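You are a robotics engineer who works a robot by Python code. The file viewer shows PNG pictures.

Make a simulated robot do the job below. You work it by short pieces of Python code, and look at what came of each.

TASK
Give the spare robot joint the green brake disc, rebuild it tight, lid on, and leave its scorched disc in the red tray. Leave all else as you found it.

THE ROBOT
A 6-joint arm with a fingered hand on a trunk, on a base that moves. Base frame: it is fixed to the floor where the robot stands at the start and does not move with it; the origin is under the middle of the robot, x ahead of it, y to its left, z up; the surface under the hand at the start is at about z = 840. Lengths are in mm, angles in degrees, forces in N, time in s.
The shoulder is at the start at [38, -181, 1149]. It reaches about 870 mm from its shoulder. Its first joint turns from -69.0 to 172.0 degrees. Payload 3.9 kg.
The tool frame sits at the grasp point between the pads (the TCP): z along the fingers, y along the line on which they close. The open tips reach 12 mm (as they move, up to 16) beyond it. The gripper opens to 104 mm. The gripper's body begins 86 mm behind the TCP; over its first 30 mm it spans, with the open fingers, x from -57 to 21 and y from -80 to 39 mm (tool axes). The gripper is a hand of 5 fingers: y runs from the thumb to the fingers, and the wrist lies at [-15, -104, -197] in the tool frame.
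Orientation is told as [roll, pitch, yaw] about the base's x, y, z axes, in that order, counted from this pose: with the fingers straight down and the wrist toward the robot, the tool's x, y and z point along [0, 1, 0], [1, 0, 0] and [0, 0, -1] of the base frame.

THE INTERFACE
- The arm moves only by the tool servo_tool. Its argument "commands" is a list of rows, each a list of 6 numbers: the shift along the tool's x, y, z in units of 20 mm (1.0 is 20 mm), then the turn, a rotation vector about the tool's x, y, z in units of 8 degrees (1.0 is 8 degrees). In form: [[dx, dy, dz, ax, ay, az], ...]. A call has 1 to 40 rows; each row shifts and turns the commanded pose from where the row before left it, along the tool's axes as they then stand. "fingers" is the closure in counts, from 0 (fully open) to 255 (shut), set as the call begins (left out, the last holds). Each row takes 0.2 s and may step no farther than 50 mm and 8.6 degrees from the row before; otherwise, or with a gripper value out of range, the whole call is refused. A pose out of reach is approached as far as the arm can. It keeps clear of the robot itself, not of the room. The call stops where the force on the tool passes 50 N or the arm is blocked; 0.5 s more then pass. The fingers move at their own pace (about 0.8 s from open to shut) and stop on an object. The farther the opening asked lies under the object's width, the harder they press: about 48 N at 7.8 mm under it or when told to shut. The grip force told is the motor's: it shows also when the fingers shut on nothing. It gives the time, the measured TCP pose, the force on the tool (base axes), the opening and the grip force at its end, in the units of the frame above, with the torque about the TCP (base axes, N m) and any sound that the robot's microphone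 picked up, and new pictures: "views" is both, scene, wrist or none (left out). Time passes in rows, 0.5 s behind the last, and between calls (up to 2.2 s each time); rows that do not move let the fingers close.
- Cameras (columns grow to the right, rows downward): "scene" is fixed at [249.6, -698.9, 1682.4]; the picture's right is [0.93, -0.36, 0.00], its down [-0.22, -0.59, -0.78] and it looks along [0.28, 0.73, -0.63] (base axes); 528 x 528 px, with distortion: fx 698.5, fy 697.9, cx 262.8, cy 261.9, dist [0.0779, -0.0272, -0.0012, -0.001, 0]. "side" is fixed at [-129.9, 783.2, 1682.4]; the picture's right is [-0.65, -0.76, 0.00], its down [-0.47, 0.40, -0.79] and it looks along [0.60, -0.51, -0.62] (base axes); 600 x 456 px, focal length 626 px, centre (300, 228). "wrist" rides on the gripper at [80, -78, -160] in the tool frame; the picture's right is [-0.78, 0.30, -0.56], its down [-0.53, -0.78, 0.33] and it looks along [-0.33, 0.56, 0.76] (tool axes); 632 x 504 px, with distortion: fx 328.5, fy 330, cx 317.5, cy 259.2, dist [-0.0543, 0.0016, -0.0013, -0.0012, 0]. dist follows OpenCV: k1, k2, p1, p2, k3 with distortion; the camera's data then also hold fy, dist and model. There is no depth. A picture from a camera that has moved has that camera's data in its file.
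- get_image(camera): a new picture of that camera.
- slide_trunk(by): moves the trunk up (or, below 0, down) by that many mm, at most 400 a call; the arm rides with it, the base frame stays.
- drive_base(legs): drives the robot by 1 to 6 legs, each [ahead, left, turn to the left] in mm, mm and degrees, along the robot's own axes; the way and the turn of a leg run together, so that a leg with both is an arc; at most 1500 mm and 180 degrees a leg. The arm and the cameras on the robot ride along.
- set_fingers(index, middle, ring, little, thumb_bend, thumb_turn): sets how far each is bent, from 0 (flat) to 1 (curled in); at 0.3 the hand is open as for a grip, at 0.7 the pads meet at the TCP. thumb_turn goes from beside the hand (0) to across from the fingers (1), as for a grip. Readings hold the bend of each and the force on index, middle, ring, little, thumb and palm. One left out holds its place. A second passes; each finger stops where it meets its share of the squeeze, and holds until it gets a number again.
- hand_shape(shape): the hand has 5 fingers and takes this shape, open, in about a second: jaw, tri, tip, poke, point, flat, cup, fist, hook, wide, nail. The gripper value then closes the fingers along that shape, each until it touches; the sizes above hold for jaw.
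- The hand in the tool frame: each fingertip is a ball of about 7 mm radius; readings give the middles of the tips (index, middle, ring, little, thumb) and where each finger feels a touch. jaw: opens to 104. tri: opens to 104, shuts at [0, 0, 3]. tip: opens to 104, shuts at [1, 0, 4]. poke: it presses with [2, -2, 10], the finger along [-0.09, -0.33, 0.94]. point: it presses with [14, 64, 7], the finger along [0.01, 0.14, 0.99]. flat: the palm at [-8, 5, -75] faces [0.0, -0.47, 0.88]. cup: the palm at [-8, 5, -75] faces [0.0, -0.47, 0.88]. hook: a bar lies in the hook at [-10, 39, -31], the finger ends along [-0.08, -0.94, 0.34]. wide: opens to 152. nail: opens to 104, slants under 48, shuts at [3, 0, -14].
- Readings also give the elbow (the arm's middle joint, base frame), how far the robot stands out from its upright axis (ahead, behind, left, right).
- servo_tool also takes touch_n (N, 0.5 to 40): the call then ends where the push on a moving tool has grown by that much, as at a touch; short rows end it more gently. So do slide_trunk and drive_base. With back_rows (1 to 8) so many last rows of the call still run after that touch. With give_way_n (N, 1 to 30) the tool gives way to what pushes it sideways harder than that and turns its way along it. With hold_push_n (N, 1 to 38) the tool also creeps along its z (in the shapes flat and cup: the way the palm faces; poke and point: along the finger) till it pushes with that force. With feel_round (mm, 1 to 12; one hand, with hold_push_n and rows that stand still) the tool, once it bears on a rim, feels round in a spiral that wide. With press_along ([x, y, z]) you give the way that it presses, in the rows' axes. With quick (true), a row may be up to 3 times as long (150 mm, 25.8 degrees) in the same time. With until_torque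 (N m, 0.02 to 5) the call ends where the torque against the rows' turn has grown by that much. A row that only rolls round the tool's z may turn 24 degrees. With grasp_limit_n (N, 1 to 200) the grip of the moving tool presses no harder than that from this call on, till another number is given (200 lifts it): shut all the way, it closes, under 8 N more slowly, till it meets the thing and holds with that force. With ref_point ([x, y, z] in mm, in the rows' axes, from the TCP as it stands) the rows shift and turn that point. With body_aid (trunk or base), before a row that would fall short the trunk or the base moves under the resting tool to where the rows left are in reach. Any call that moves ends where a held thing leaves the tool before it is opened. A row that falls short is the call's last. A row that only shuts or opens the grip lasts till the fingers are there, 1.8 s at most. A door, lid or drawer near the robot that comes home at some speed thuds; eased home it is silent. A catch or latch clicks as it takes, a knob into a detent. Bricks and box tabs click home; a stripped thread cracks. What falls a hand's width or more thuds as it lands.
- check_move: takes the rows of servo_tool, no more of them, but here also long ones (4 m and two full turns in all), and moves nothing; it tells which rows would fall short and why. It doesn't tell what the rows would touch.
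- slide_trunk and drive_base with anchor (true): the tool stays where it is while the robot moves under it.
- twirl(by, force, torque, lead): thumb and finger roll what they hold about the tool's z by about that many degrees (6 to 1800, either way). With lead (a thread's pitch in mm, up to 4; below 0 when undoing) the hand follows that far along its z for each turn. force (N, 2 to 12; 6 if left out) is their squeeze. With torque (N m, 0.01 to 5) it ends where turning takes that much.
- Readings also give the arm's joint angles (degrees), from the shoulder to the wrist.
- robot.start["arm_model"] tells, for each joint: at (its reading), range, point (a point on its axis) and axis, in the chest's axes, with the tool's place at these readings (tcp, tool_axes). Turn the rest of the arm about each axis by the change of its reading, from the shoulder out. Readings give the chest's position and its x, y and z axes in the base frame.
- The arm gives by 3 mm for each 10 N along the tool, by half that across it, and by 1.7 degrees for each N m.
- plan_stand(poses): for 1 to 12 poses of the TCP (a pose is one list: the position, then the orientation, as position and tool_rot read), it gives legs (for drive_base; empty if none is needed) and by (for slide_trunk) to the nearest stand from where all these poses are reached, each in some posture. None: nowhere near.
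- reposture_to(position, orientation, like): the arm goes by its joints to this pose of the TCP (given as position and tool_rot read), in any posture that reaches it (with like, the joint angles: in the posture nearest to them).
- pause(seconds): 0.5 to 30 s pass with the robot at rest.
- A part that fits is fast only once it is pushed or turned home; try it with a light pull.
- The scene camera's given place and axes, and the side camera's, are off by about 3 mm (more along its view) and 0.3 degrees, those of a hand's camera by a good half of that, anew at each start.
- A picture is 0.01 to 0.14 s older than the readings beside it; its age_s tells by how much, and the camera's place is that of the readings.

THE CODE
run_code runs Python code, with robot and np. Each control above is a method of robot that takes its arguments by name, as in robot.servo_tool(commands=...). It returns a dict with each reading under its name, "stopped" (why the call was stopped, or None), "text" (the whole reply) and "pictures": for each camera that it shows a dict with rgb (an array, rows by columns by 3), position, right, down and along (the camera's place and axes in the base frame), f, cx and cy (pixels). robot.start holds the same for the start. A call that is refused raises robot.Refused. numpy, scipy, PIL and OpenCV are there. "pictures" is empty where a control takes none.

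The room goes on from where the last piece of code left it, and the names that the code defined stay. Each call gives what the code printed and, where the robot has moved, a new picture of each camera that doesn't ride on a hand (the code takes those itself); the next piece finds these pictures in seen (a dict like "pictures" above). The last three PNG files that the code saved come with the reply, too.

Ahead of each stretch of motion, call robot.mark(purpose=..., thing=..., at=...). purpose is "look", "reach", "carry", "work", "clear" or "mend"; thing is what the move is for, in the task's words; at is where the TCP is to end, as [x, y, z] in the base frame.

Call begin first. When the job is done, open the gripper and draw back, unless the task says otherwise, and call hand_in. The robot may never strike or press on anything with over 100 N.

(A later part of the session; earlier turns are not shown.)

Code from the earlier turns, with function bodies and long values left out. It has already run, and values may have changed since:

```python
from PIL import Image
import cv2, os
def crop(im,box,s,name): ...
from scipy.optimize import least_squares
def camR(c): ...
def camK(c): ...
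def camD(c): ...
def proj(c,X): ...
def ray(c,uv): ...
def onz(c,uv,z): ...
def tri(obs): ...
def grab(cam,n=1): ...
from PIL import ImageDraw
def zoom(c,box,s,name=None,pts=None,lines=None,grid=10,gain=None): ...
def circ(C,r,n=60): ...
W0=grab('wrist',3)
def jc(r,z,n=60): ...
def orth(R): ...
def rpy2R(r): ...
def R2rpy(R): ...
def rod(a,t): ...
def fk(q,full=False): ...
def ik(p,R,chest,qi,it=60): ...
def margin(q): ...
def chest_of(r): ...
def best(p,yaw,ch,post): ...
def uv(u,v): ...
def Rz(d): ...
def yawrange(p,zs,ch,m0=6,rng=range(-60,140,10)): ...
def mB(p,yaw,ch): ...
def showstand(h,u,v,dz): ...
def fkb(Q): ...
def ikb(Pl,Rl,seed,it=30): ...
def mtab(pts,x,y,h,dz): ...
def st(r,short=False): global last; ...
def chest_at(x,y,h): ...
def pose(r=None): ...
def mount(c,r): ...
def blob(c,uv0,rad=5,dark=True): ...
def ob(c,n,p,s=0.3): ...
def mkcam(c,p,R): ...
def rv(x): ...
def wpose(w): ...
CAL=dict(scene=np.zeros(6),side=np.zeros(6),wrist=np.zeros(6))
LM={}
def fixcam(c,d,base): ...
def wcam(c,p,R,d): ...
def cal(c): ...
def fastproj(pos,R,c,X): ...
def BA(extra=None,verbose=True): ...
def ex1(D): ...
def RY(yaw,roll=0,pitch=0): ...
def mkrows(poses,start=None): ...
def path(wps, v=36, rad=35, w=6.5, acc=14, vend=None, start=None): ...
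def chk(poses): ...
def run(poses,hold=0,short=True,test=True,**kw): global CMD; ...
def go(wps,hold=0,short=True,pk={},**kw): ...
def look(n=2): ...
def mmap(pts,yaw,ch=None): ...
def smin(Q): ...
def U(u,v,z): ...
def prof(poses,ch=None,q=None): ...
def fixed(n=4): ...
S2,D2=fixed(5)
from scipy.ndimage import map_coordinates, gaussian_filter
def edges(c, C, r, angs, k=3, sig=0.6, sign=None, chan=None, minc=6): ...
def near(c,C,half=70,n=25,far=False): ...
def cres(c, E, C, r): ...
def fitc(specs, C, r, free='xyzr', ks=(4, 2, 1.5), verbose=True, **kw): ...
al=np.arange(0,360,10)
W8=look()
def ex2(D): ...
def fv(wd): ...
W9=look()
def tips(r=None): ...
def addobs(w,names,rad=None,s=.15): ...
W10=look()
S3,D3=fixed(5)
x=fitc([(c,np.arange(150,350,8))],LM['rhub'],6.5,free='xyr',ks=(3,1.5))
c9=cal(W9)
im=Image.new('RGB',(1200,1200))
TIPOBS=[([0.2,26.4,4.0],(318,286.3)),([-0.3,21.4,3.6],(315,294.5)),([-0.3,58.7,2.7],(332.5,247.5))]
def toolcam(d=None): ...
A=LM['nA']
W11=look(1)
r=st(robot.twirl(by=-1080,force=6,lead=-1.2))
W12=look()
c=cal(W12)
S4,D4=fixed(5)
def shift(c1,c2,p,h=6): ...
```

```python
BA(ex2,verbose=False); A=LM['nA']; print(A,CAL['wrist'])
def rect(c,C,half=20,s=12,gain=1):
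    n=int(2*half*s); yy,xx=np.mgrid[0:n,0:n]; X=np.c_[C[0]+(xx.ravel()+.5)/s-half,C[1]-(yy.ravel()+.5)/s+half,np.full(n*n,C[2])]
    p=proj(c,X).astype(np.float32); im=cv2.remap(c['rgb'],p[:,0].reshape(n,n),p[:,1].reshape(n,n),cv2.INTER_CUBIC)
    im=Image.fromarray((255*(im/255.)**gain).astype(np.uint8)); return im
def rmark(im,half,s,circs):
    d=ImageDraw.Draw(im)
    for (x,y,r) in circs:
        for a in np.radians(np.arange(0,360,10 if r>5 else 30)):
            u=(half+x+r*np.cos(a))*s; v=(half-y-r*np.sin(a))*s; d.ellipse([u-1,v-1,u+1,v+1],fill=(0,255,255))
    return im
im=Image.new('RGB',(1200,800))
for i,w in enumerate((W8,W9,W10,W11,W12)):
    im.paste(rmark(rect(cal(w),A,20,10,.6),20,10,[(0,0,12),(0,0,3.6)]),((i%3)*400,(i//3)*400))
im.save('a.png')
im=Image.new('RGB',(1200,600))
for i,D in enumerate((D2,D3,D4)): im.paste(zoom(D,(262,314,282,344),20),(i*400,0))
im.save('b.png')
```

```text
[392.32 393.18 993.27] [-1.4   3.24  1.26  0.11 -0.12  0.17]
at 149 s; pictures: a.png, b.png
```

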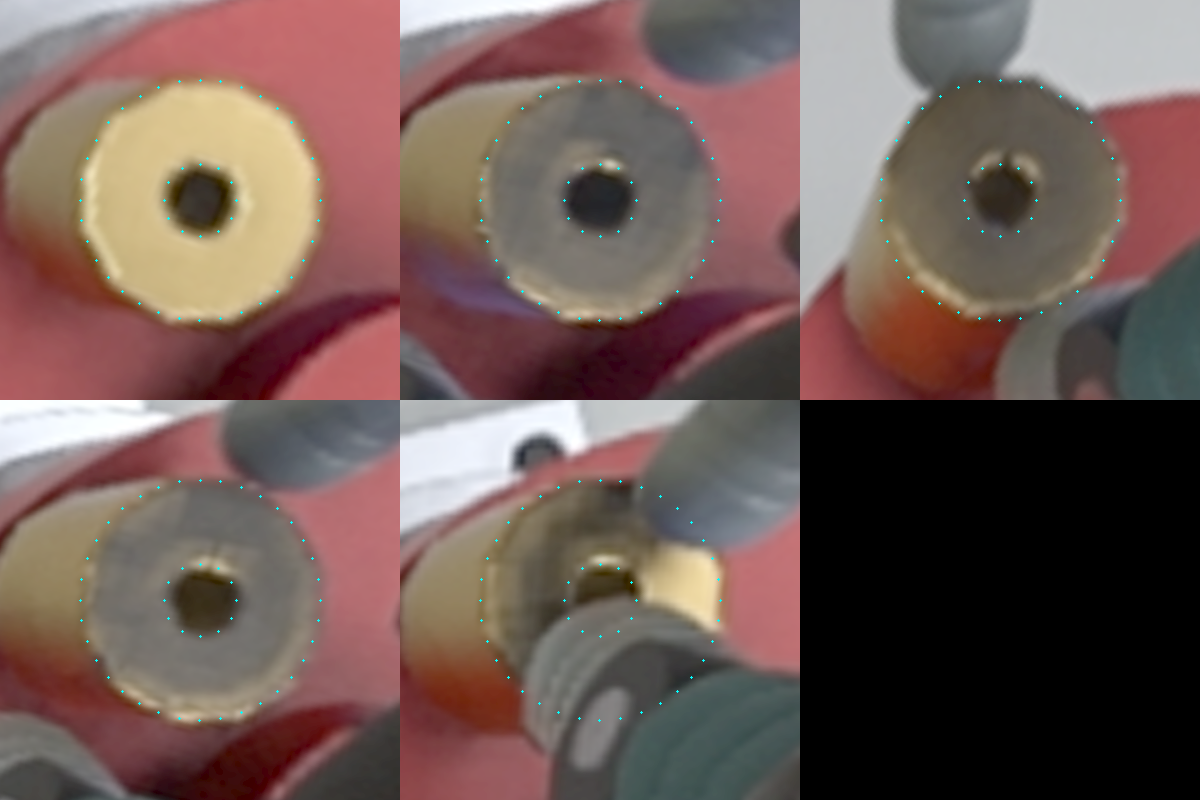

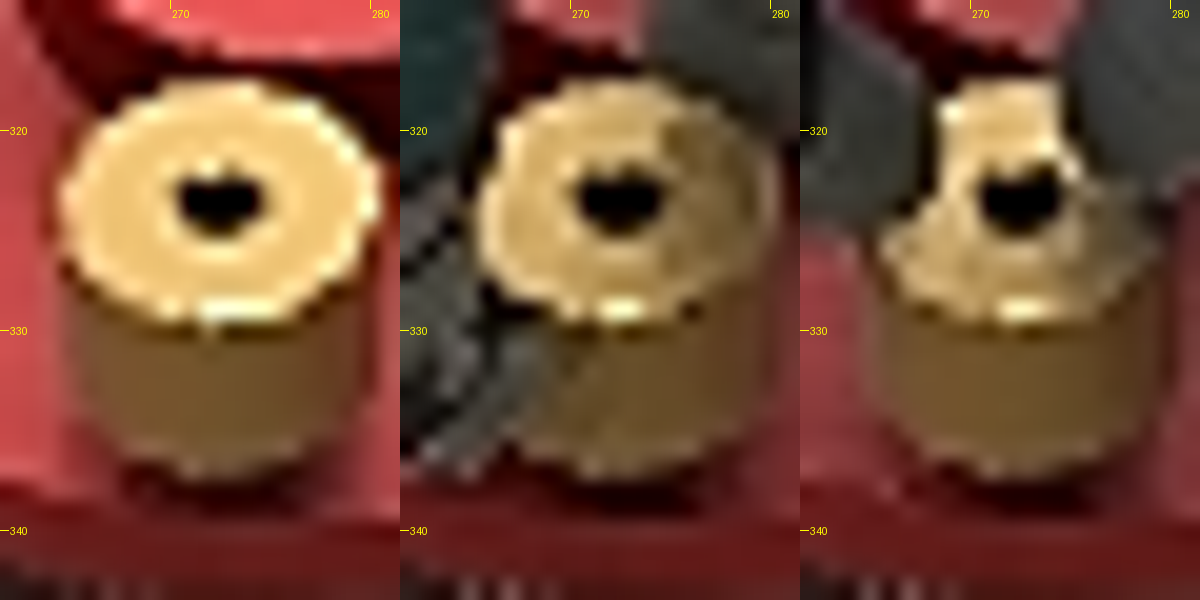

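```python
robot.mark(purpose='mend',thing='first brass nut',at=[*map(float,A[:2].round()),990])
CMD=[np.array([393.3,388.7,1003.9]),RY(61.6)]
ps=path([([A[0],A[1],1005.5],55),([A[0],A[1],990],30)],v=12,acc=6,w=7.5,rad=3)
ps=[(CMD[0]+[0,0,1],CMD[1])]+ps
r=run(ps,hold=1,fingers=fv(34))
W13=look(1)
robot.mark(purpose='work',thing='first brass nut',at=[*map(float,A[:2].round()),990])
r=run([],hold=2,fingers=255,grasp_limit_n=35,short=False)
W14=look(1)
def roll(dy,dz=0,step=12,n=None):
    n=n or int(np.ceil(abs(dy)/step)); p,R=CMD
    return [(p+np.array([0,0,dz*(i+1)/n]),Rz(dy*(i+1)/n)@R) for i in range(n)]
r=run(roll(20,step=7),hold=2,short=False)
W15=look(1)
im=Image.new('RGB',(1200,400))
for i,w in enumerate((W13,W14,W15)):
    im.paste(rmark(rect(cal(w),A,20,10,.6),20,10,[(0,0,12),(0,0,3.6)]),((i%3)*400,(i//3)*400))
im.save('a.png')
```

```text
t151.9 pos[391.6, 394.0, 989.4] rot[0.1, 0.0, 29.8] F[0.2, -0.3, -0.4] M[-0.01, 0.0, -0.01] w33.3 g0.1
   joints allow a turn about the tool's z of: [10.0, -110.0]
   cmd [392.32 393.18 990.  ] [ 0.  0. 30.] d [-0.72  0.82 -0.6 ]
t153.4 pos[392.2, 393.3, 990.2] rot[0.0, -0.1, 29.9] F[1.6, 1.0, 2.0] M[0.03, -0.05, -0.01] w8.9 g34.8
   mean force: [1.25, 0.83, 2.23]
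   touch: [[-0.9, 12.3, 5.4], None, None, None, [0.1, -10.4, 3.0]]
   joints allow a turn about the tool's z of: [10.0, -110.0]
   q[13.1, -6.1, 0.0, 110.8, -17.9, -88.0, 15.0] ff[14.3, 0.1, 0.0, 0.1, 12.8, 0.0] tips[[0.1, 12.9, 5.4], [-9.6, -3.9, -48.2], [-25.4, -7.4, -56.8], [-36.9, -7.5, -62.5], [0.5, -15.9, 2.8]]
   cmd [392.32 393.18 990.  ] [ 0.  0. 30.] d [-0.12  0.12  0.2 ]
t154.9 pos[391.5, 390.4, 989.5] rot[-0.1, -0.4, 49.9] F[3.9, -4.8, 0.7] M[0.03, -0.09, -0.22] w9.0 g34.7
   mean force: [2.94, -4.26, 1.65]
   touch: [[0.3, 14.0, 5.6], None, None, None, [3.8, -9.3, 2.2]]
   joints allow a turn about the tool's z of: [30.0, -90.0]
   q[11.8, 2.0, 0.0, 114.5, 1.3, -89.1, 1.2] ff[30.8, 0.0, 0.0, 0.1, 31.1, 0.0] tips[[-0.1, 14.9, 5.1], [-8.3, -2.5, -58.6], [-24.7, -4.9, -65.3], [-36.7, -6.3, -69.7], [5.2, -13.2, 2.4]]
   cmd [392.32 393.18 990.  ] [ 0.  0. 50.] d [-0.82 -2.78 -0.5 ]
at 155 s; pictures: scene, side, a.png
```

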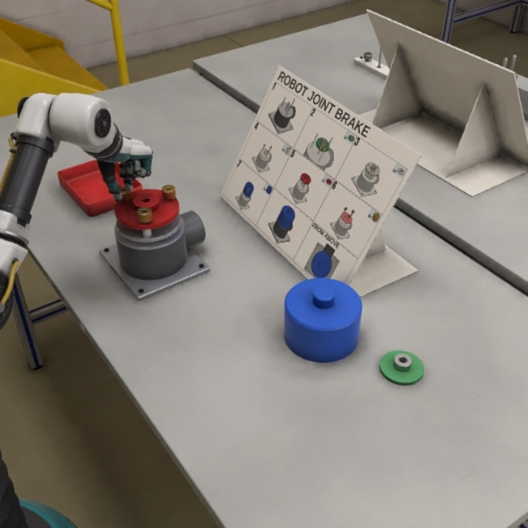

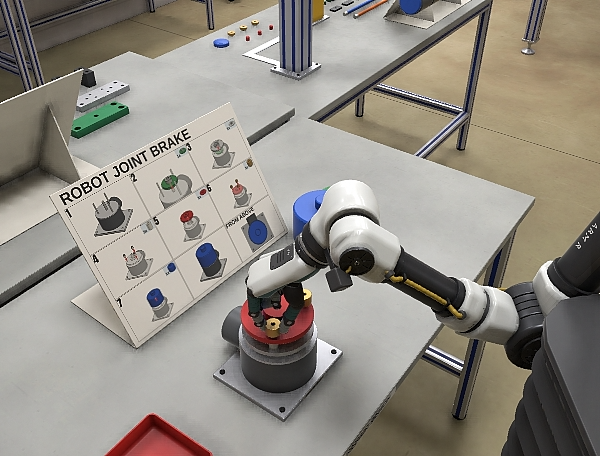

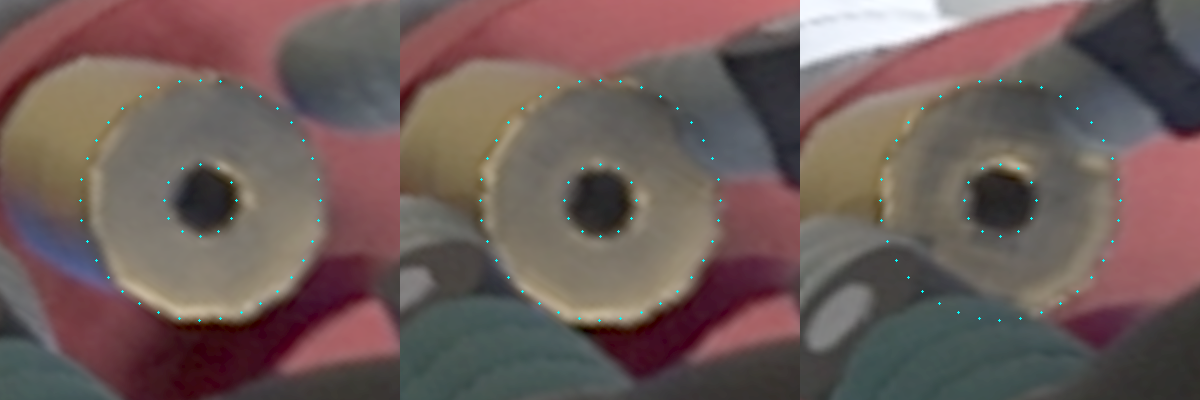

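```python
r=run(roll(20,step=7),hold=2,short=False)
W16=look(2)
im=Image.new('RGB',(1200,600))
for i,w in enumerate((W15,W16)): im.paste(zoom(w,(270,280,345,355),8,gain=.6),(i*600,0))
im.save('a.png')
```

```text
t156.1 pos[391.5, 390.4, 989.0] rot[-0.1, -0.1, 69.5] F[4.9, -5.0, 2.0] M[0.04, -0.13, -0.34] w9.5 g35.2
   mean force: [5.5, -4.3, 1.41]
   touch: [[0.2, 15.1, 5.5], None, None, None, [5.4, -7.8, 1.9]]
   joints allow a turn about the tool's z of: [40.0, -70.0]
   q[12.5, 10.7, 0.0, 114.6, 20.8, -90.3, -11.1] ff[34.5, 0.1, 0.0, 0.0, 33.9, 0.0] tips[[0.4, 16.3, 5.2], [-8.3, -2.5, -58.6], [-24.7, -4.9, -65.3], [-36.7, -6.3, -69.7], [5.5, -12.0, 2.0]]
   cmd [392.32 393.18 990.  ] [ 0.  0. 70.] d [-0.82 -2.78 -1.  ]
at 156 s; pictures: scene, side, a.png
```

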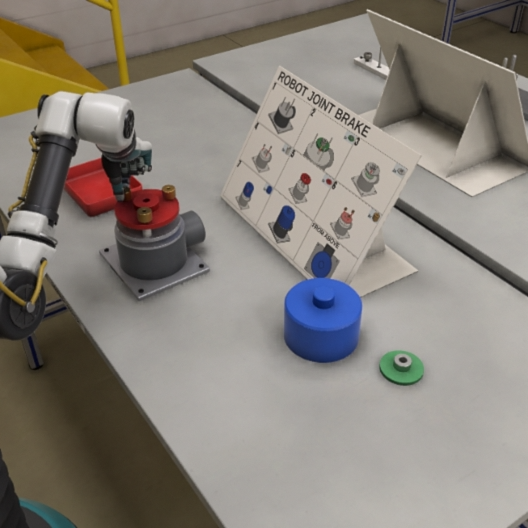

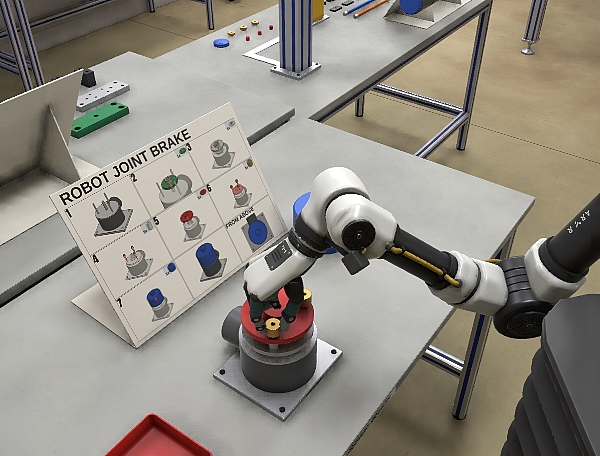

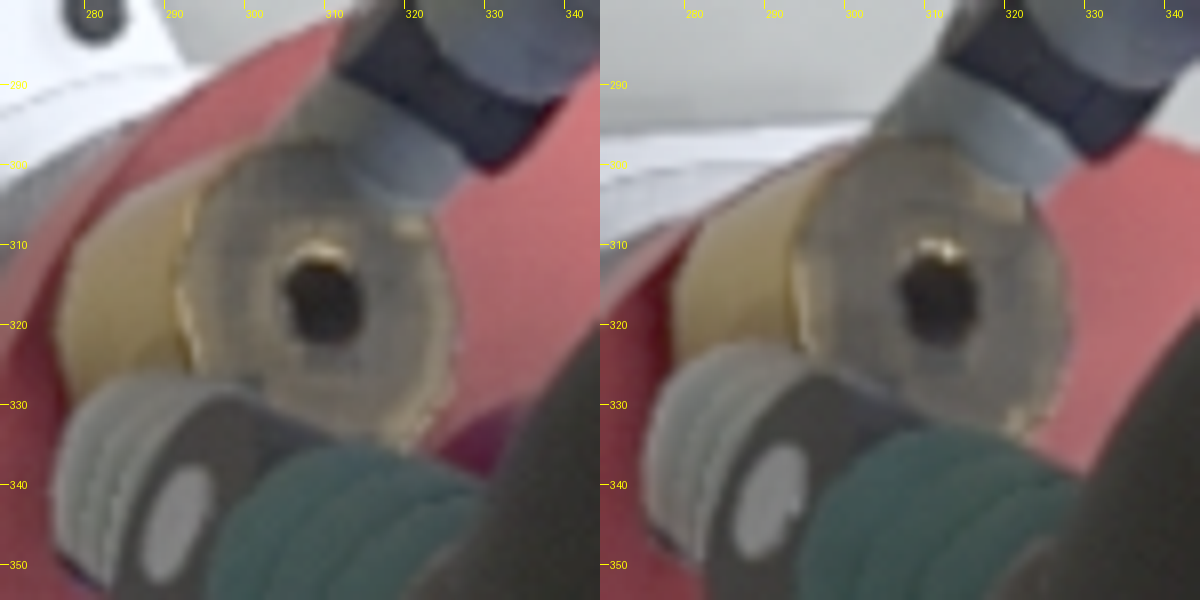

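```python
S5,D5=fixed(5)
im=Image.new('RGB',(1200,1200))
for i,w in enumerate((W9,W11,W13,W14,W15,W16)):
    im.paste(rect(cal(w),A,15,13,.6),((i%3)*400,(i//3)*400))
for i,D in enumerate((D2,D3,D5)): im.paste(zoom(D,(262,314,282,334),20),(i*400,800))
im.save('a.png')
def phase(w,C,angs=np.arange(0,360,3),n=12,r=12.0):
    c=cal(w); x=fitc([(c,angs)],C,r,free='xyr',ks=(2.5,1.5),verbose=False); E=edges(c,x[:3],x[3],angs,1.5,sig=.5); X=onz(c,E,x[2])[:,:2]-x[:2]
    a=np.arctan2(X[:,1],X[:,0]); rr=np.hypot(*X.T); ok=np.abs(rr-x[3])<.8
    M=np.c_[np.cos(n*a),np.sin(n*a),np.ones(len(a)),np.cos(a),np.sin(a),np.cos(2*a),np.sin(2*a),np.cos(3*a),np.sin(3*a)][ok]; s=np.linalg.lstsq(M,rr[ok],rcond=None)[0]
    return round(np.degrees(np.arctan2(s[1],s[0]))/n%(360/n),1),round(np.hypot(s[0],s[1]),2),ok.sum()
for nm,w in zip('8 9 10 11 13 14 15 16'.split(),(W8,W9,W10,W11,W13,W14,W15,W16)): print(nm,phase(w,A))
```

```text
8 (np.float64(14.4), np.float64(0.14), np.int64(120))
9 (np.float64(13.9), np.float64(0.13), np.int64(112))
10 (np.float64(15.8), np.float64(0.18), np.int64(117))
11 (np.float64(15.4), np.float64(0.13), np.int64(102))
13 (np.float64(13.7), np.float64(0.17), np.int64(110))
14 (np.float64(8.8), np.float64(0.06), np.int64(100))
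15 (np.float64(14.0), np.float64(0.13), np.int64(75))
16 (np.float64(21.2), np.float64(0.13), np.int64(83))
at 156 s; pictures: a.png
```

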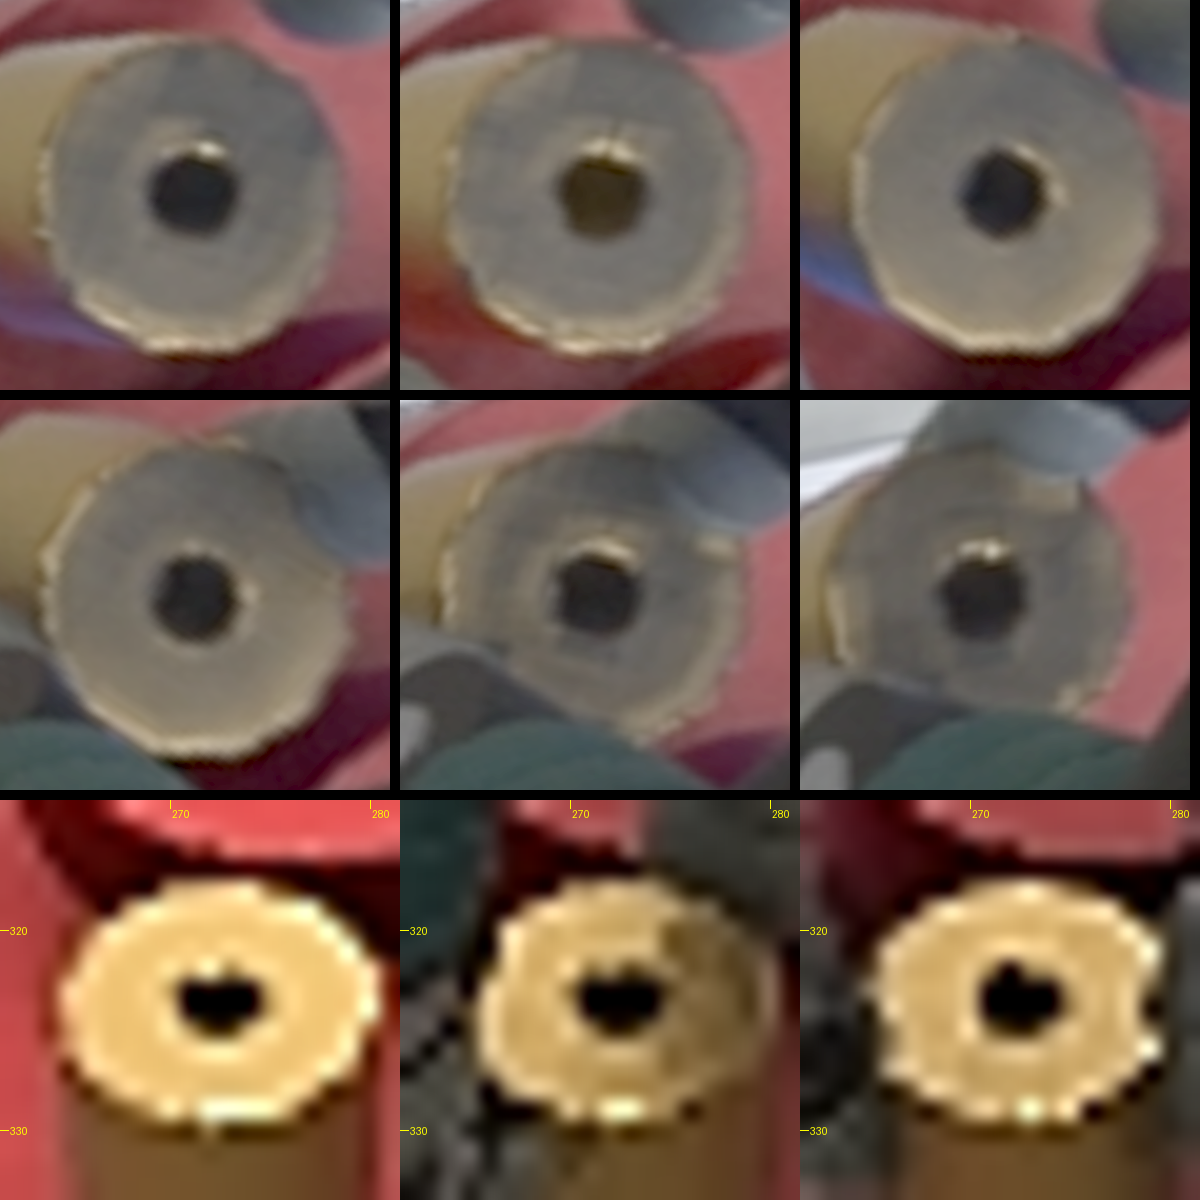

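```python
r=run(roll(22,step=5.5),hold=2,short=False,fingers=255,grasp_limit_n=44)
W17=look(2); print(phase(W17,A))
im=Image.new('RGB',(1200,600))
for i,w in enumerate((W16,W17)): im.paste(rect(cal(w),A,20,15,.6),(i*600,0))
im.save('a.png')
```

```text
t158.2 pos[383.5, 400.3, 985.7] rot[1.2, -1.1, 92.8] F[-6.0, 9.5, -2.2] M[0.01, 0.03, 0.01] w9.0 g43.7 STOP:stopped in row 6: the held thing left the tool; the commanded pose is now the measured one
   mean force: [-12.04, 9.62, -0.35]
   touch: [[0.8, 4.4, -4.1], None, None, None, None]
   joints allow a turn about the tool's z of: [70.0, -50.0]
   stopped in row 6: the held thing left the tool; the commanded pose is now the measured one
   q[15.7, 17.1, 0.0, 109.8, 41.8, -92.3, -27.8] ff[17.8, 0.1, 0.0, 0.1, 0.1, 0.0] tips[[2.2, 1.9, -0.7], [-8.9, -3.1, -54.9], [-24.4, -6.2, -64.2], [-35.7, -6.5, -69.6], [14.2, 22.6, -12.5]]
   text: 
   cmd [383.5 400.3 985.7] [ 0.  0. 92.] d [0. 0. 0.]
(np.float64(24.2), np.float64(0.13), np.int64(77))
at 159 s; pictures: scene, side, a.png
```

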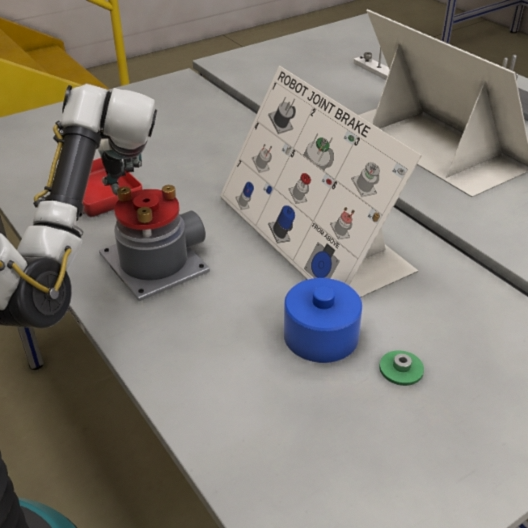

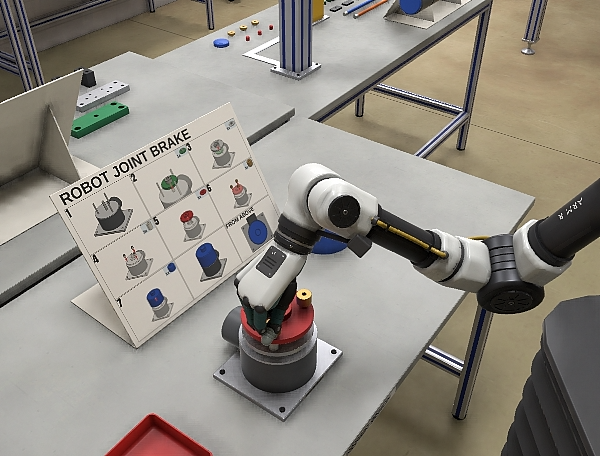

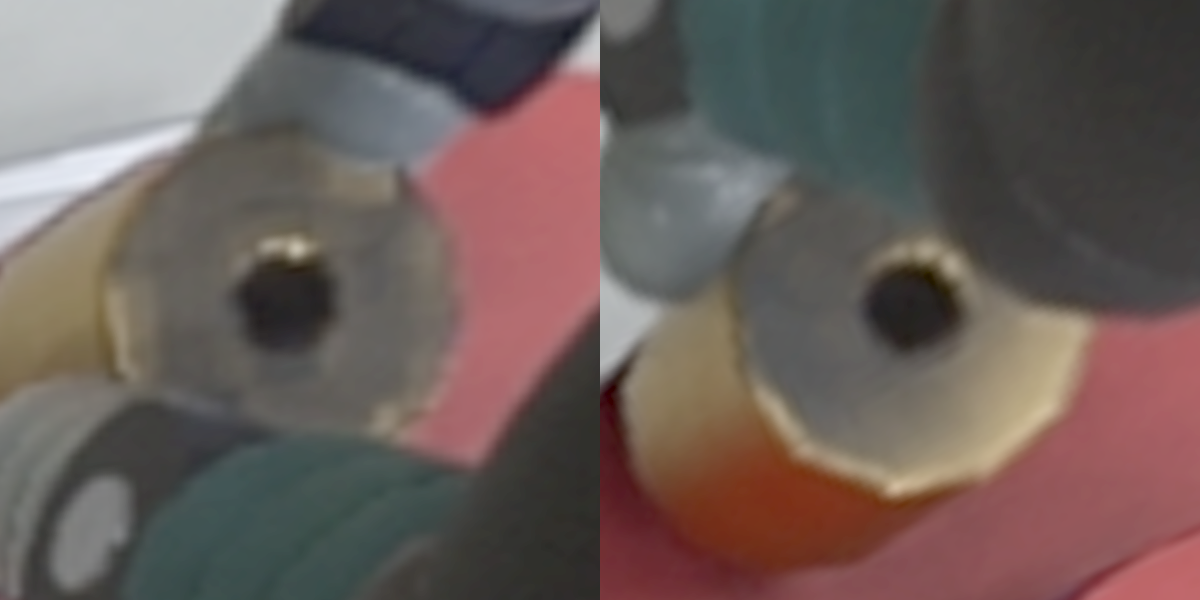

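```python
robot.mark(purpose='mend',thing='first brass nut',at=[*map(float,A[:2].round()),1020])
CMD=[np.array([383.5,400.3,985.7]),rpy2R([1.2,-1.1,92.8])]
ps=[(CMD[0]+[0,1,3],CMD[1])]+path([(CMD[0]+[0,1,24],85),([A[0],A[1],1020],35)],v=16,acc=8,w=8,rad=10,start=(CMD[0]+[0,1,3],CMD[1]))
r=run(ps,fingers=fv(50),grasp_limit_n=30)
r=st(robot.hand_shape(shape='tri'))
W18=look(3); S6,D6=fixed(6); print(phase(W18,A))
addobs(W18,['s-+','s--','s++'])
im=Image.new('RGB',(1200,1200))
for i,D in enumerate((D2,D3,D6)): im.paste(zoom(D,(262,314,282,344),20),(i*400,0))
for i,D in enumerate((S2,S6)): im.paste(zoom(D,(110,178,140,208),20),(i*600,600))
im.save('a.png')
zoom(cal(W18),(130,230,400,504),4,'b.png',grid=20,pts=[LM[n] for n in ('s-+','s--','s++','s+-','nA','nB','nC','rhub')])
```

```text
t161.4 pos[394.1, 390.9, 1021.8] rot[-0.3, -0.1, 34.8] F[0.3, 0.3, 0.9] M[-0.02, -0.01, 0.04] w50.9 g0.1
   joints allow a turn about the tool's z of: [10.0, -100.0]
   cmd [ 392.32  393.18 1020.  ] [ 0.  0. 35.] d [ 1.78 -2.28  1.8 ]
t162.3 pos[393.7, 390.7, 1021.5] rot[-0.4, -0.1, 35.0] F[-0.7, -0.5, 0.3] M[-0.01, 0.02, 0.0] w93.3 g0.1
   q[15.9, -4.1, 0.0, 114.5, -13.7, -93.9, 9.9] ff[0.0, 0.0, 0.0, 0.1, 0.1, 0.1] tips[[7.7, 57.8, 2.2], [-10.0, 52.3, 3.2], [-25.1, -6.7, -55.5], [-36.4, -7.2, -62.0], [0.1, -59.2, 2.4]]
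(np.float64(23.8), np.float64(0.15), np.int64(118))
  obs s-+ [152.11 355.74] [-0.27  0.08]
  obs s-- [256.84 470.99] [-0.11  0.05]
  obs s++ [249.15 275.7 ] [-0.35 -0.15]
at 165 s; pictures: scene, side, a.png, b.png
```

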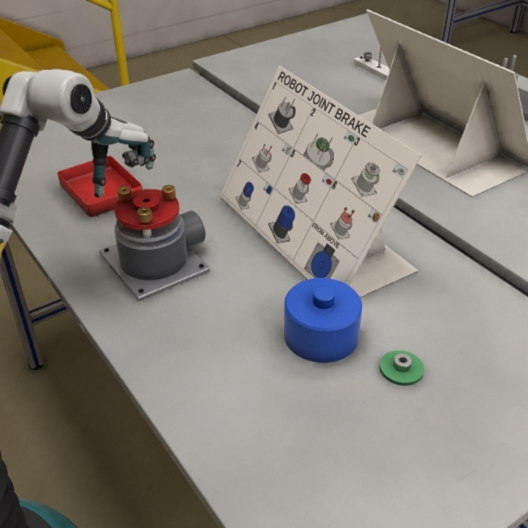

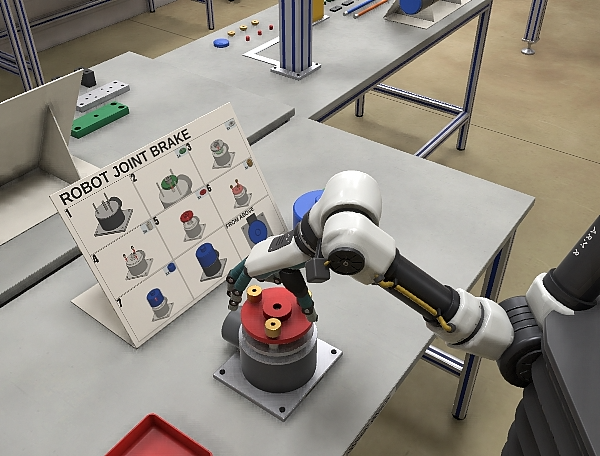

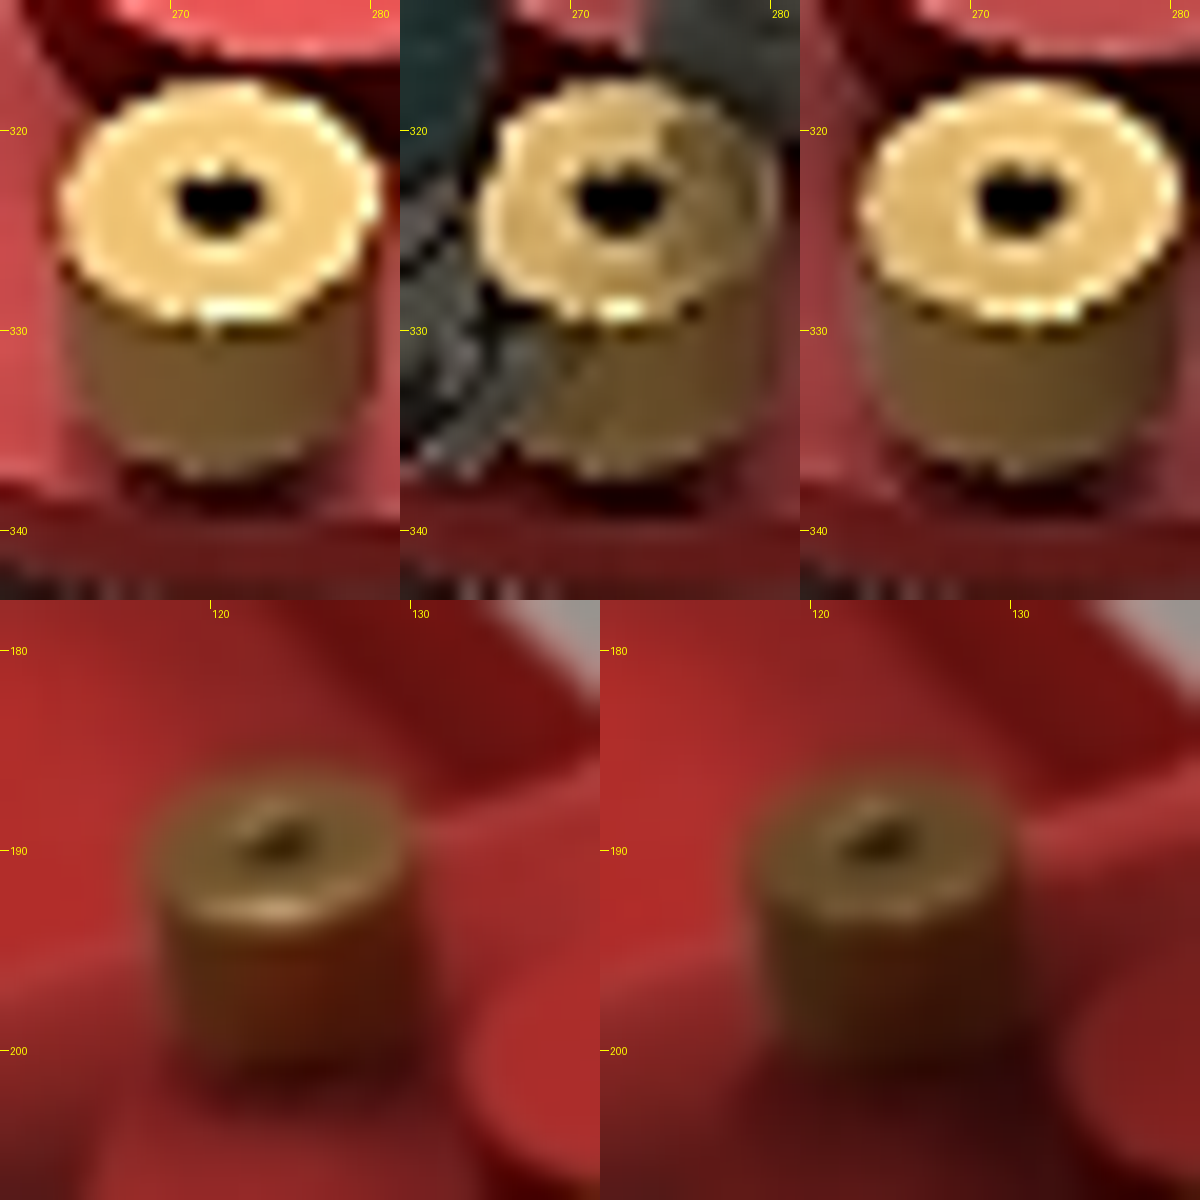

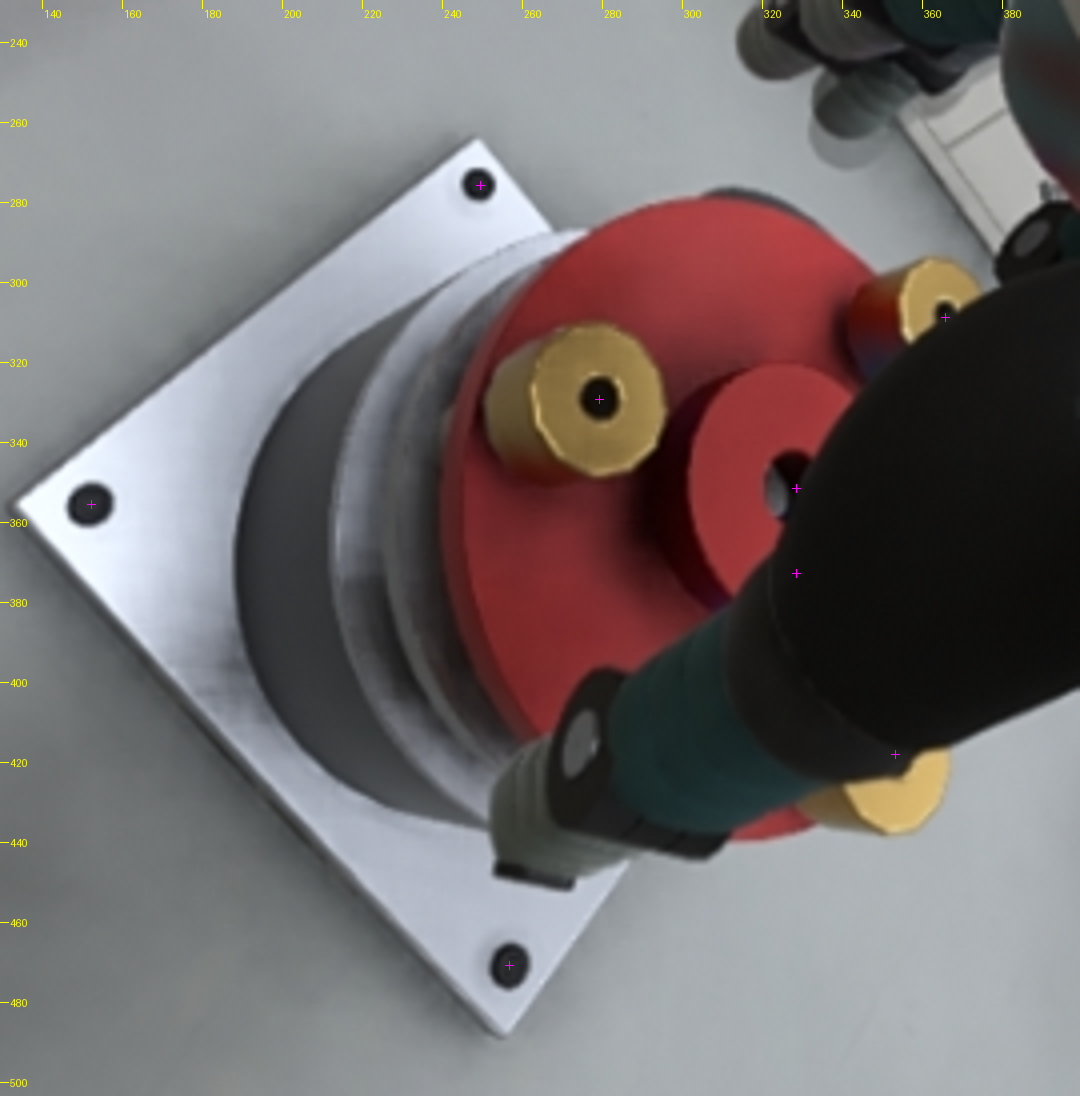

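```python
def refine(w,names,verbose=True,extra=None):
    # pose of one wrist picture from known landmarks + readings
    c=cal(w); p0,R0=wpose(w); oo=[]
    for n in names:
        p=proj(c,LM[n])[0]; d=np.linalg.norm(LM[n]-c['position']); rr=int(round((5.7 if n[0]=='s' else 3.7)*330/d*1.15+2.5))
        try:
            b=blob(w,p,rr)
            if np.all(np.isfinite(b)) and np.linalg.norm(b-p)<3.5: oo.append((LM[n],b,.2))
        except Exception: pass
    oo+=extra or []
    def f(x):
        cc=wcam(w,p0+x[:3],rv(x[3:])@R0,CAL['wrist'])
        return np.r_[np.concatenate([(proj(cc,X)[0]-b)/s for X,b,s in oo]+[np.zeros(0)]),x[:3]/.5,x[3:]/.06]
    s=least_squares(f,np.zeros(6),loss='soft_l1',f_scale=2); w['pose']=(p0+s.x[:3],rv(s.x[3:])@R0)
    if verbose: print('  refine n',len(oo),'d',s.x,'res',np.abs(s.fun[:2*len(oo)]).max() if oo else None,'pose',w['pose'][0],R2rpy(w['pose'][1]))
    return w['pose']
SCR=['s-+','s--','s++','s+-']
p,R=refine(W18,SCR); CMD=[p.copy(),R.copy()]
tgt=np.array([A[0],A[1],989.5])+RY(28)@[-1.0,-0.5,0]
r=go([([tgt[0],tgt[1],1008],30),(tgt,28)],pk=dict(v=14,acc=7,vend=4,rad=5),hold=1,fingers=fv(35))
robot.mark(purpose='work',thing='first brass nut',at=[*map(float,tgt.round())])
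r=run([],hold=2,fingers=255,grasp_limit_n=36,short=False)
W19=look(1)
def orbit(C,dy,dz=0,step=12,n=None):
    n=n or int(np.ceil(abs(dy)/step)); p,R=CMD; C=np.array([C[0],C[1],p[2]])
    return [(C+Rz(dy*(i+1)/n)@(p-C)+[0,0,dz*(i+1)/n],Rz(dy*(i+1)/n)@R) for i in range(n)]
r=run(orbit(A,35,step=7),hold=2,short=False)
W20=look(1); print(phase(W19,A),phase(W20,A))
im=Image.new('RGB',(1200,600))
for i,w in enumerate((W19,W20)): im.paste(zoom(w,(260,265,360,365),6,gain=.6),(i*600,0))
im.save('a.png')
```

```text
refine n 3 d [ 0.19 -0.12 -0.05  0.   -0.01 -0.03] res 0.5993510238322131 pose [ 394.2   390.83 1021.71] [-0.37 -0.08 34.91]
t169.0 pos[391.6, 392.5, 987.7] rot[0.0, 0.3, 27.7] F[-0.2, 0.7, -0.1] M[0.01, 0.01, -0.02] w36.0 g0.0
   joints allow a turn about the tool's z of: [0.0, -110.0]
   cmd [392.35 392.06 989.5 ] [ 0.  0. 28.] d [-0.75  0.44 -1.8 ]
t170.6 pos[395.9, 390.1, 994.9] rot[-0.2, -0.6, 27.4] F[6.7, -6.1, 9.9] M[0.05, 0.03, -0.12] w3.9 g5.6
   mean force: [1.72, -0.93, 2.75]
   touch: [[9.3, 8.8, 6.3], None, None, None, [-0.3, -12.1, 3.9]]
   joints allow a turn about the tool's z of: [0.0, -110.0]
   q[13.5, -6.7, 0.0, 110.5, -20.4, -88.1, 16.6] ff[1.4, 0.1, 0.1, 0.0, 0.4, 0.0] tips[[10.1, 11.6, 6.4], [-8.5, 9.6, 4.3], [-25.1, -6.7, -55.5], [-36.7, -7.5, -61.6], [-0.6, -16.3, 4.1]]
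   cmd [392.35 392.06 989.5 ] [ 0.  0. 28.] d [ 3.55 -1.96  5.4 ]
t171.6 pos[397.3, 398.7, 998.4] rot[0.3, -1.5, 37.7] F[2.3, 9.3, -1.7] M[0.04, -0.03, -0.05] w0.0 g35.4 STOP:stopped in row 3: the held thing left the tool; the commanded pose is now the measured one
   touch: [[7.6, 2.8, 10.1], None, None, None, None]
   joints allow a turn about the tool's z of: [20.0, -100.0]
   stopped in row 3: the held thing left the tool; the commanded pose is now the measured one
   q[13.2, -2.7, 0.0, 113.1, -10.1, -88.1, 9.5] ff[10.1, 0.1, 0.1, 0.1, 0.0, 0.0] tips[[8.3, -0.6, 2.1], [-11.4, -13.5, -7.7], [-24.6, -6.6, -63.3], [-36.3, -7.8, -67.7], [3.6, 27.0, -15.9]]
   text: 
   cmd [397.3 398.7 998.4] [ 0.  0. 63.] d [0. 0. 0.]
(np.float64(20.1), np.float64(0.08), np.int64(87)) (np.float64(28.0), np.float64(0.09), np.int64(53))
at 172 s; pictures: scene, side, a.png
```

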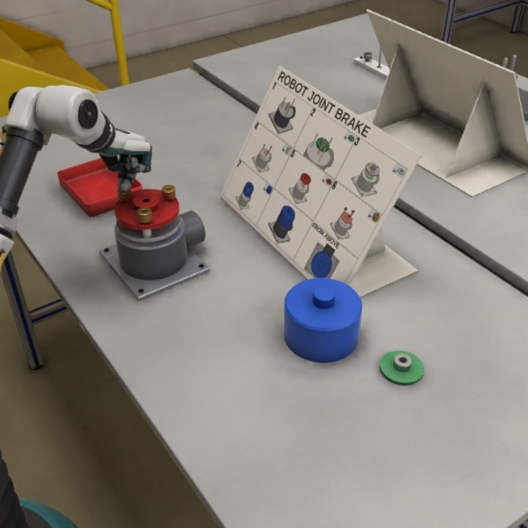

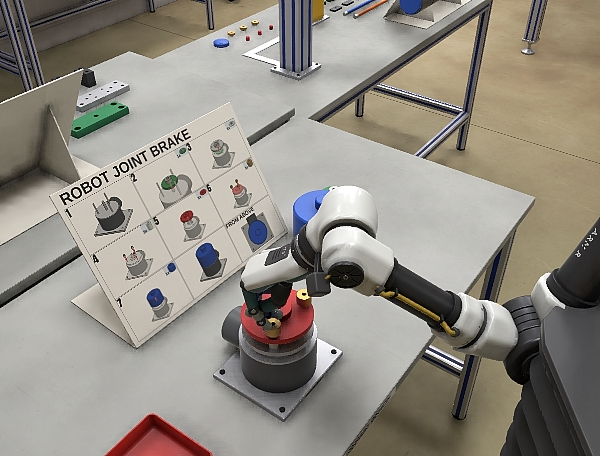

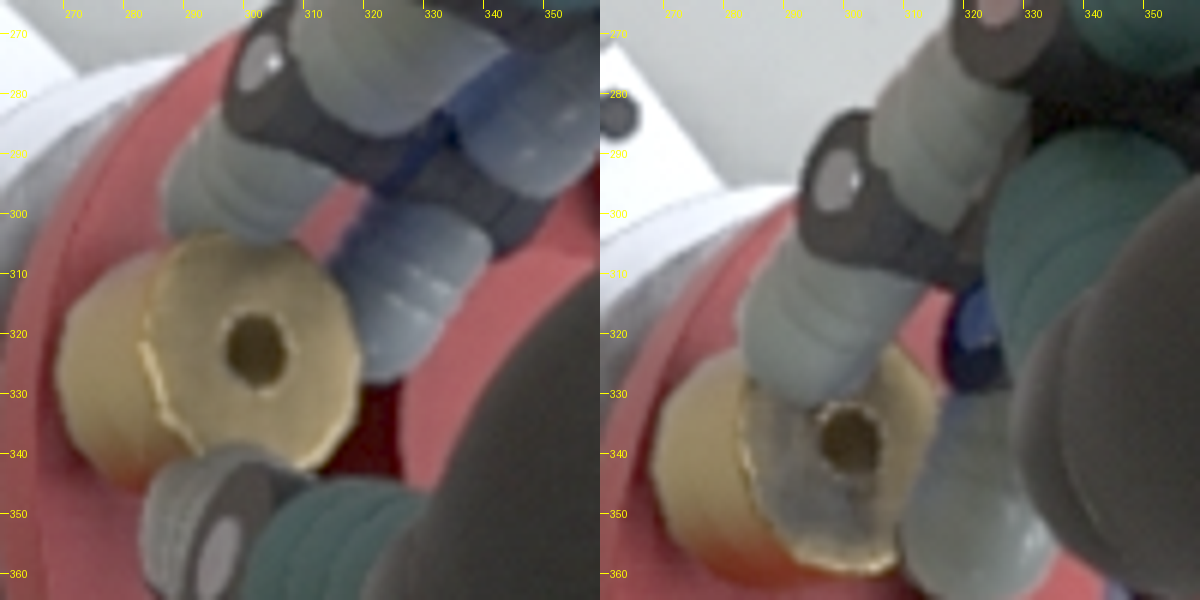

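```python
def sync(r=None):
    global CMD
    r=r or last; CMD=[np.array(r['position'],float),rpy2R(r['tool_rot'])]
sync()
robot.mark(purpose='mend',thing='first brass nut',at=[*map(float,A[:2].round()),1015])
s0=(CMD[0]+[0,0,3],CMD[1])
r=run([s0]+path([(CMD[0]+[0,0,17],32),([A[0],A[1],1016],30)],v=12,acc=8,w=8,rad=6,start=s0),fingers=fv(50))
r=st(robot.hand_shape(shape='tip'))
W21=look(2); p,R=refine(W21,SCR); CMD=[p.copy(),R.copy()]; print(phase(W21,A))
im=Image.new('RGB',(1200,600))
for i,w in enumerate((W18,W21)): im.paste(rmark(rect(cal(w),A,20,15,.8),20,15,[(0,0,3.6)]),(i*600,0))
im.save('a.png')
```

```text
t173.0 pos[394.4, 388.2, 1016.1] rot[-0.5, 0.3, 29.8] F[0.3, -0.9, 0.1] M[-0.02, 0.01, -0.03] w49.7 g0.0
   joints allow a turn about the tool's z of: [10.0, -100.0]
   cmd [ 392.32  393.18 1016.  ] [ 0.  0. 30.] d [ 2.08 -4.98  0.1 ]
t173.9 pos[394.4, 388.5, 1016.2] rot[-0.5, 0.3, 29.8] F[-0.8, 0.4, -0.8] M[-0.04, 0.04, 0.03] w100.8 g0.1
   q[15.7, -6.1, 0.0, 113.2, -18.5, -93.2, 13.2] ff[0.0, 0.1, 0.1, 0.1, 0.0, 0.0] tips[[1.5, 57.7, 3.5], [-8.8, -4.4, -42.7], [-25.1, -6.5, -55.0], [-37.4, -8.3, -61.5], [-0.4, -58.8, 1.7]]
  refine n 3 d [ 0.06 -0.15  0.46 -0.01 -0.01  0.01] res 0.5501966594061969 pose [ 393.21  388.67 1016.85] [-0.57  0.21 29.83]
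(np.float64(20.5), np.float64(0.16), np.int64(120))
at 174 s; pictures: scene, side, a.png
```

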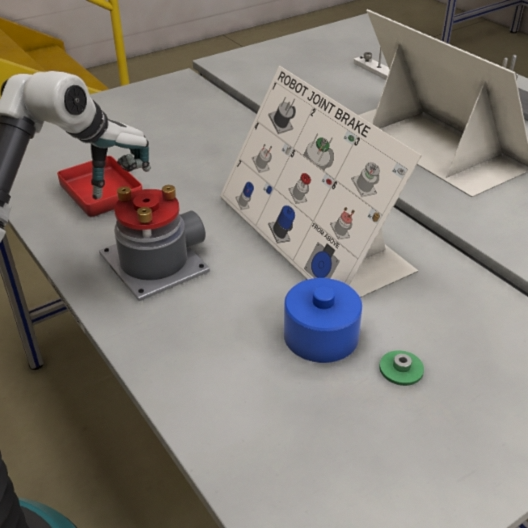

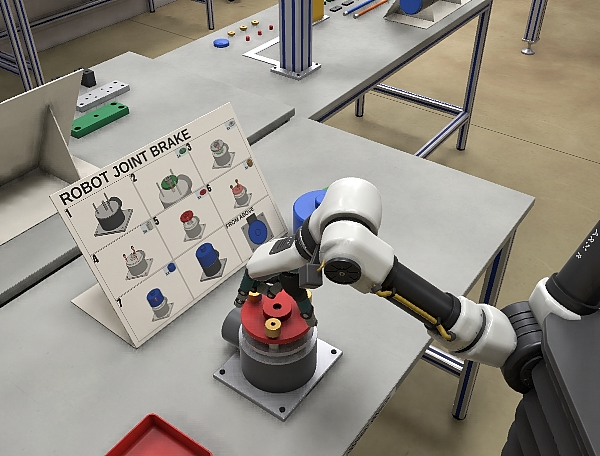

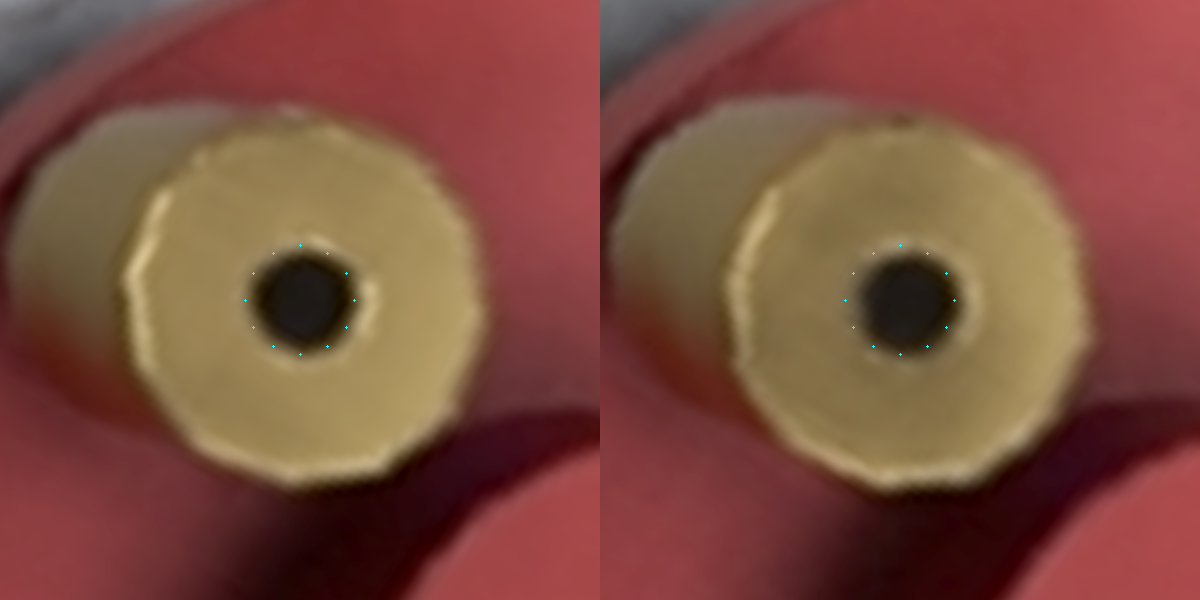

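```python
def nutc(r=None):
    r=r or last; t=np.array(r['fingertips']); return (t[0]+t[4])/2, np.linalg.norm(t[0]-t[4])
def gripok(r,dmin=24,fmin=5):
    t=np.array(r['fingertips']); ff=r['finger forces']
    return (not r['stopped']) and t[0][1]-t[4][1]>dmin and abs(t[0][0]-t[4][0])<9 and np.linalg.norm(r['ft_force'])<14
tgt=np.array([A[0],A[1],989.3])+RY(30)@[-0.8,0.8,0]
r=go([([tgt[0],tgt[1],1006],30),(tgt,30)],pk=dict(v=14,acc=7,vend=4,rad=5),hold=1,fingers=fv(35))
robot.mark(purpose='work',thing='first brass nut',at=[*map(float,tgt.round())])
r=run([],hold=3,fingers=255,grasp_limit_n=33,short=False)
W22=look(1)
if gripok(r):
    p,R=CMD; ps=[]
    for i in range(5):
        Ri=RY(30+7*(i+1)); ps.append((np.array([A[0],A[1],p[2]])+Ri@[-0.8-1.2*min(1,(i+1)/3),0.8,0],Ri))
    r=run(ps,hold=2,short=False)
W23=look(2); print(phase(W22,A),phase(W23,A))
im=Image.new('RGB',(1200,600))
for i,w in enumerate((W22,W23)): im.paste(zoom(w,(260,265,360,365),6,gain=.6),(i*600,0))
im.save('a.png')
```

```text
t175.4 pos[393.2, 391.7, 989.1] rot[0.1, 0.2, 29.8] F[0.8, 0.6, 0.0] M[-0.01, 0.03, 0.01] w31.1 g0.0
   joints allow a turn about the tool's z of: [10.0, -110.0]
   cmd [393.41 392.88 989.3 ] [ 0.  0. 30.] d [-0.21 -1.18 -0.2 ]
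t177.2 pos[393.0, 391.8, 989.3] rot[0.1, 0.1, 29.8] F[-1.3, -1.3, 0.3] M[0.01, -0.01, 0.0] w15.6 g32.8
   mean force: [-0.21, -0.38, 0.14]
   touch: [[-0.4, 13.1, 4.0], None, None, None, [0.1, -11.3, 1.9]]
   joints allow a turn about the tool's z of: [10.0, -110.0]
   q[12.9, -5.7, 0.0, 110.7, -17.6, -88.0, 15.2] ff[29.5, 0.0, 0.0, 0.0, 30.9, 0.1] tips[[-0.1, 16.1, 4.2], [-8.6, -3.0, -56.0], [-25.7, -6.7, -62.9], [-35.6, -7.2, -69.4], [0.6, -15.0, 1.5]]
   cmd [393.41 392.88 989.3 ] [ 0.  0. 30.] d [-0.41 -1.08  0.  ]
t178.7 pos[393.4, 391.5, 989.9] rot[0.0, 0.0, 65.0] F[0.1, -3.3, 0.5] M[0.01, -0.02, -0.01] w15.6 g32.5
   mean force: [-1.81, -2.04, -0.34]
   touch: [[-0.1, 12.1, 4.0], None, None, None, [-0.5, -11.0, 1.4]]
   joints allow a turn about the tool's z of: [40.0, -70.0]
   q[12.4, 9.0, 0.0, 114.3, 16.6, -89.7, -8.0] ff[28.4, 0.0, 0.1, 0.1, 30.9, 0.1] tips[[-0.1, 16.1, 4.2], [-8.8, -2.2, -59.0], [-24.9, -4.8, -64.5], [-37.5, -5.3, -69.9], [1.7, -15.2, 2.1]]
   cmd [394.47 393.06 989.3 ] [ 0.  0. 65.] d [-1.07 -1.56  0.6 ]
(np.float64(21.1), np.float64(0.13), np.int64(105)) (np.float64(25.0), np.float64(0.11), np.int64(103))
at 179 s; pictures: scene, side, a.png
```

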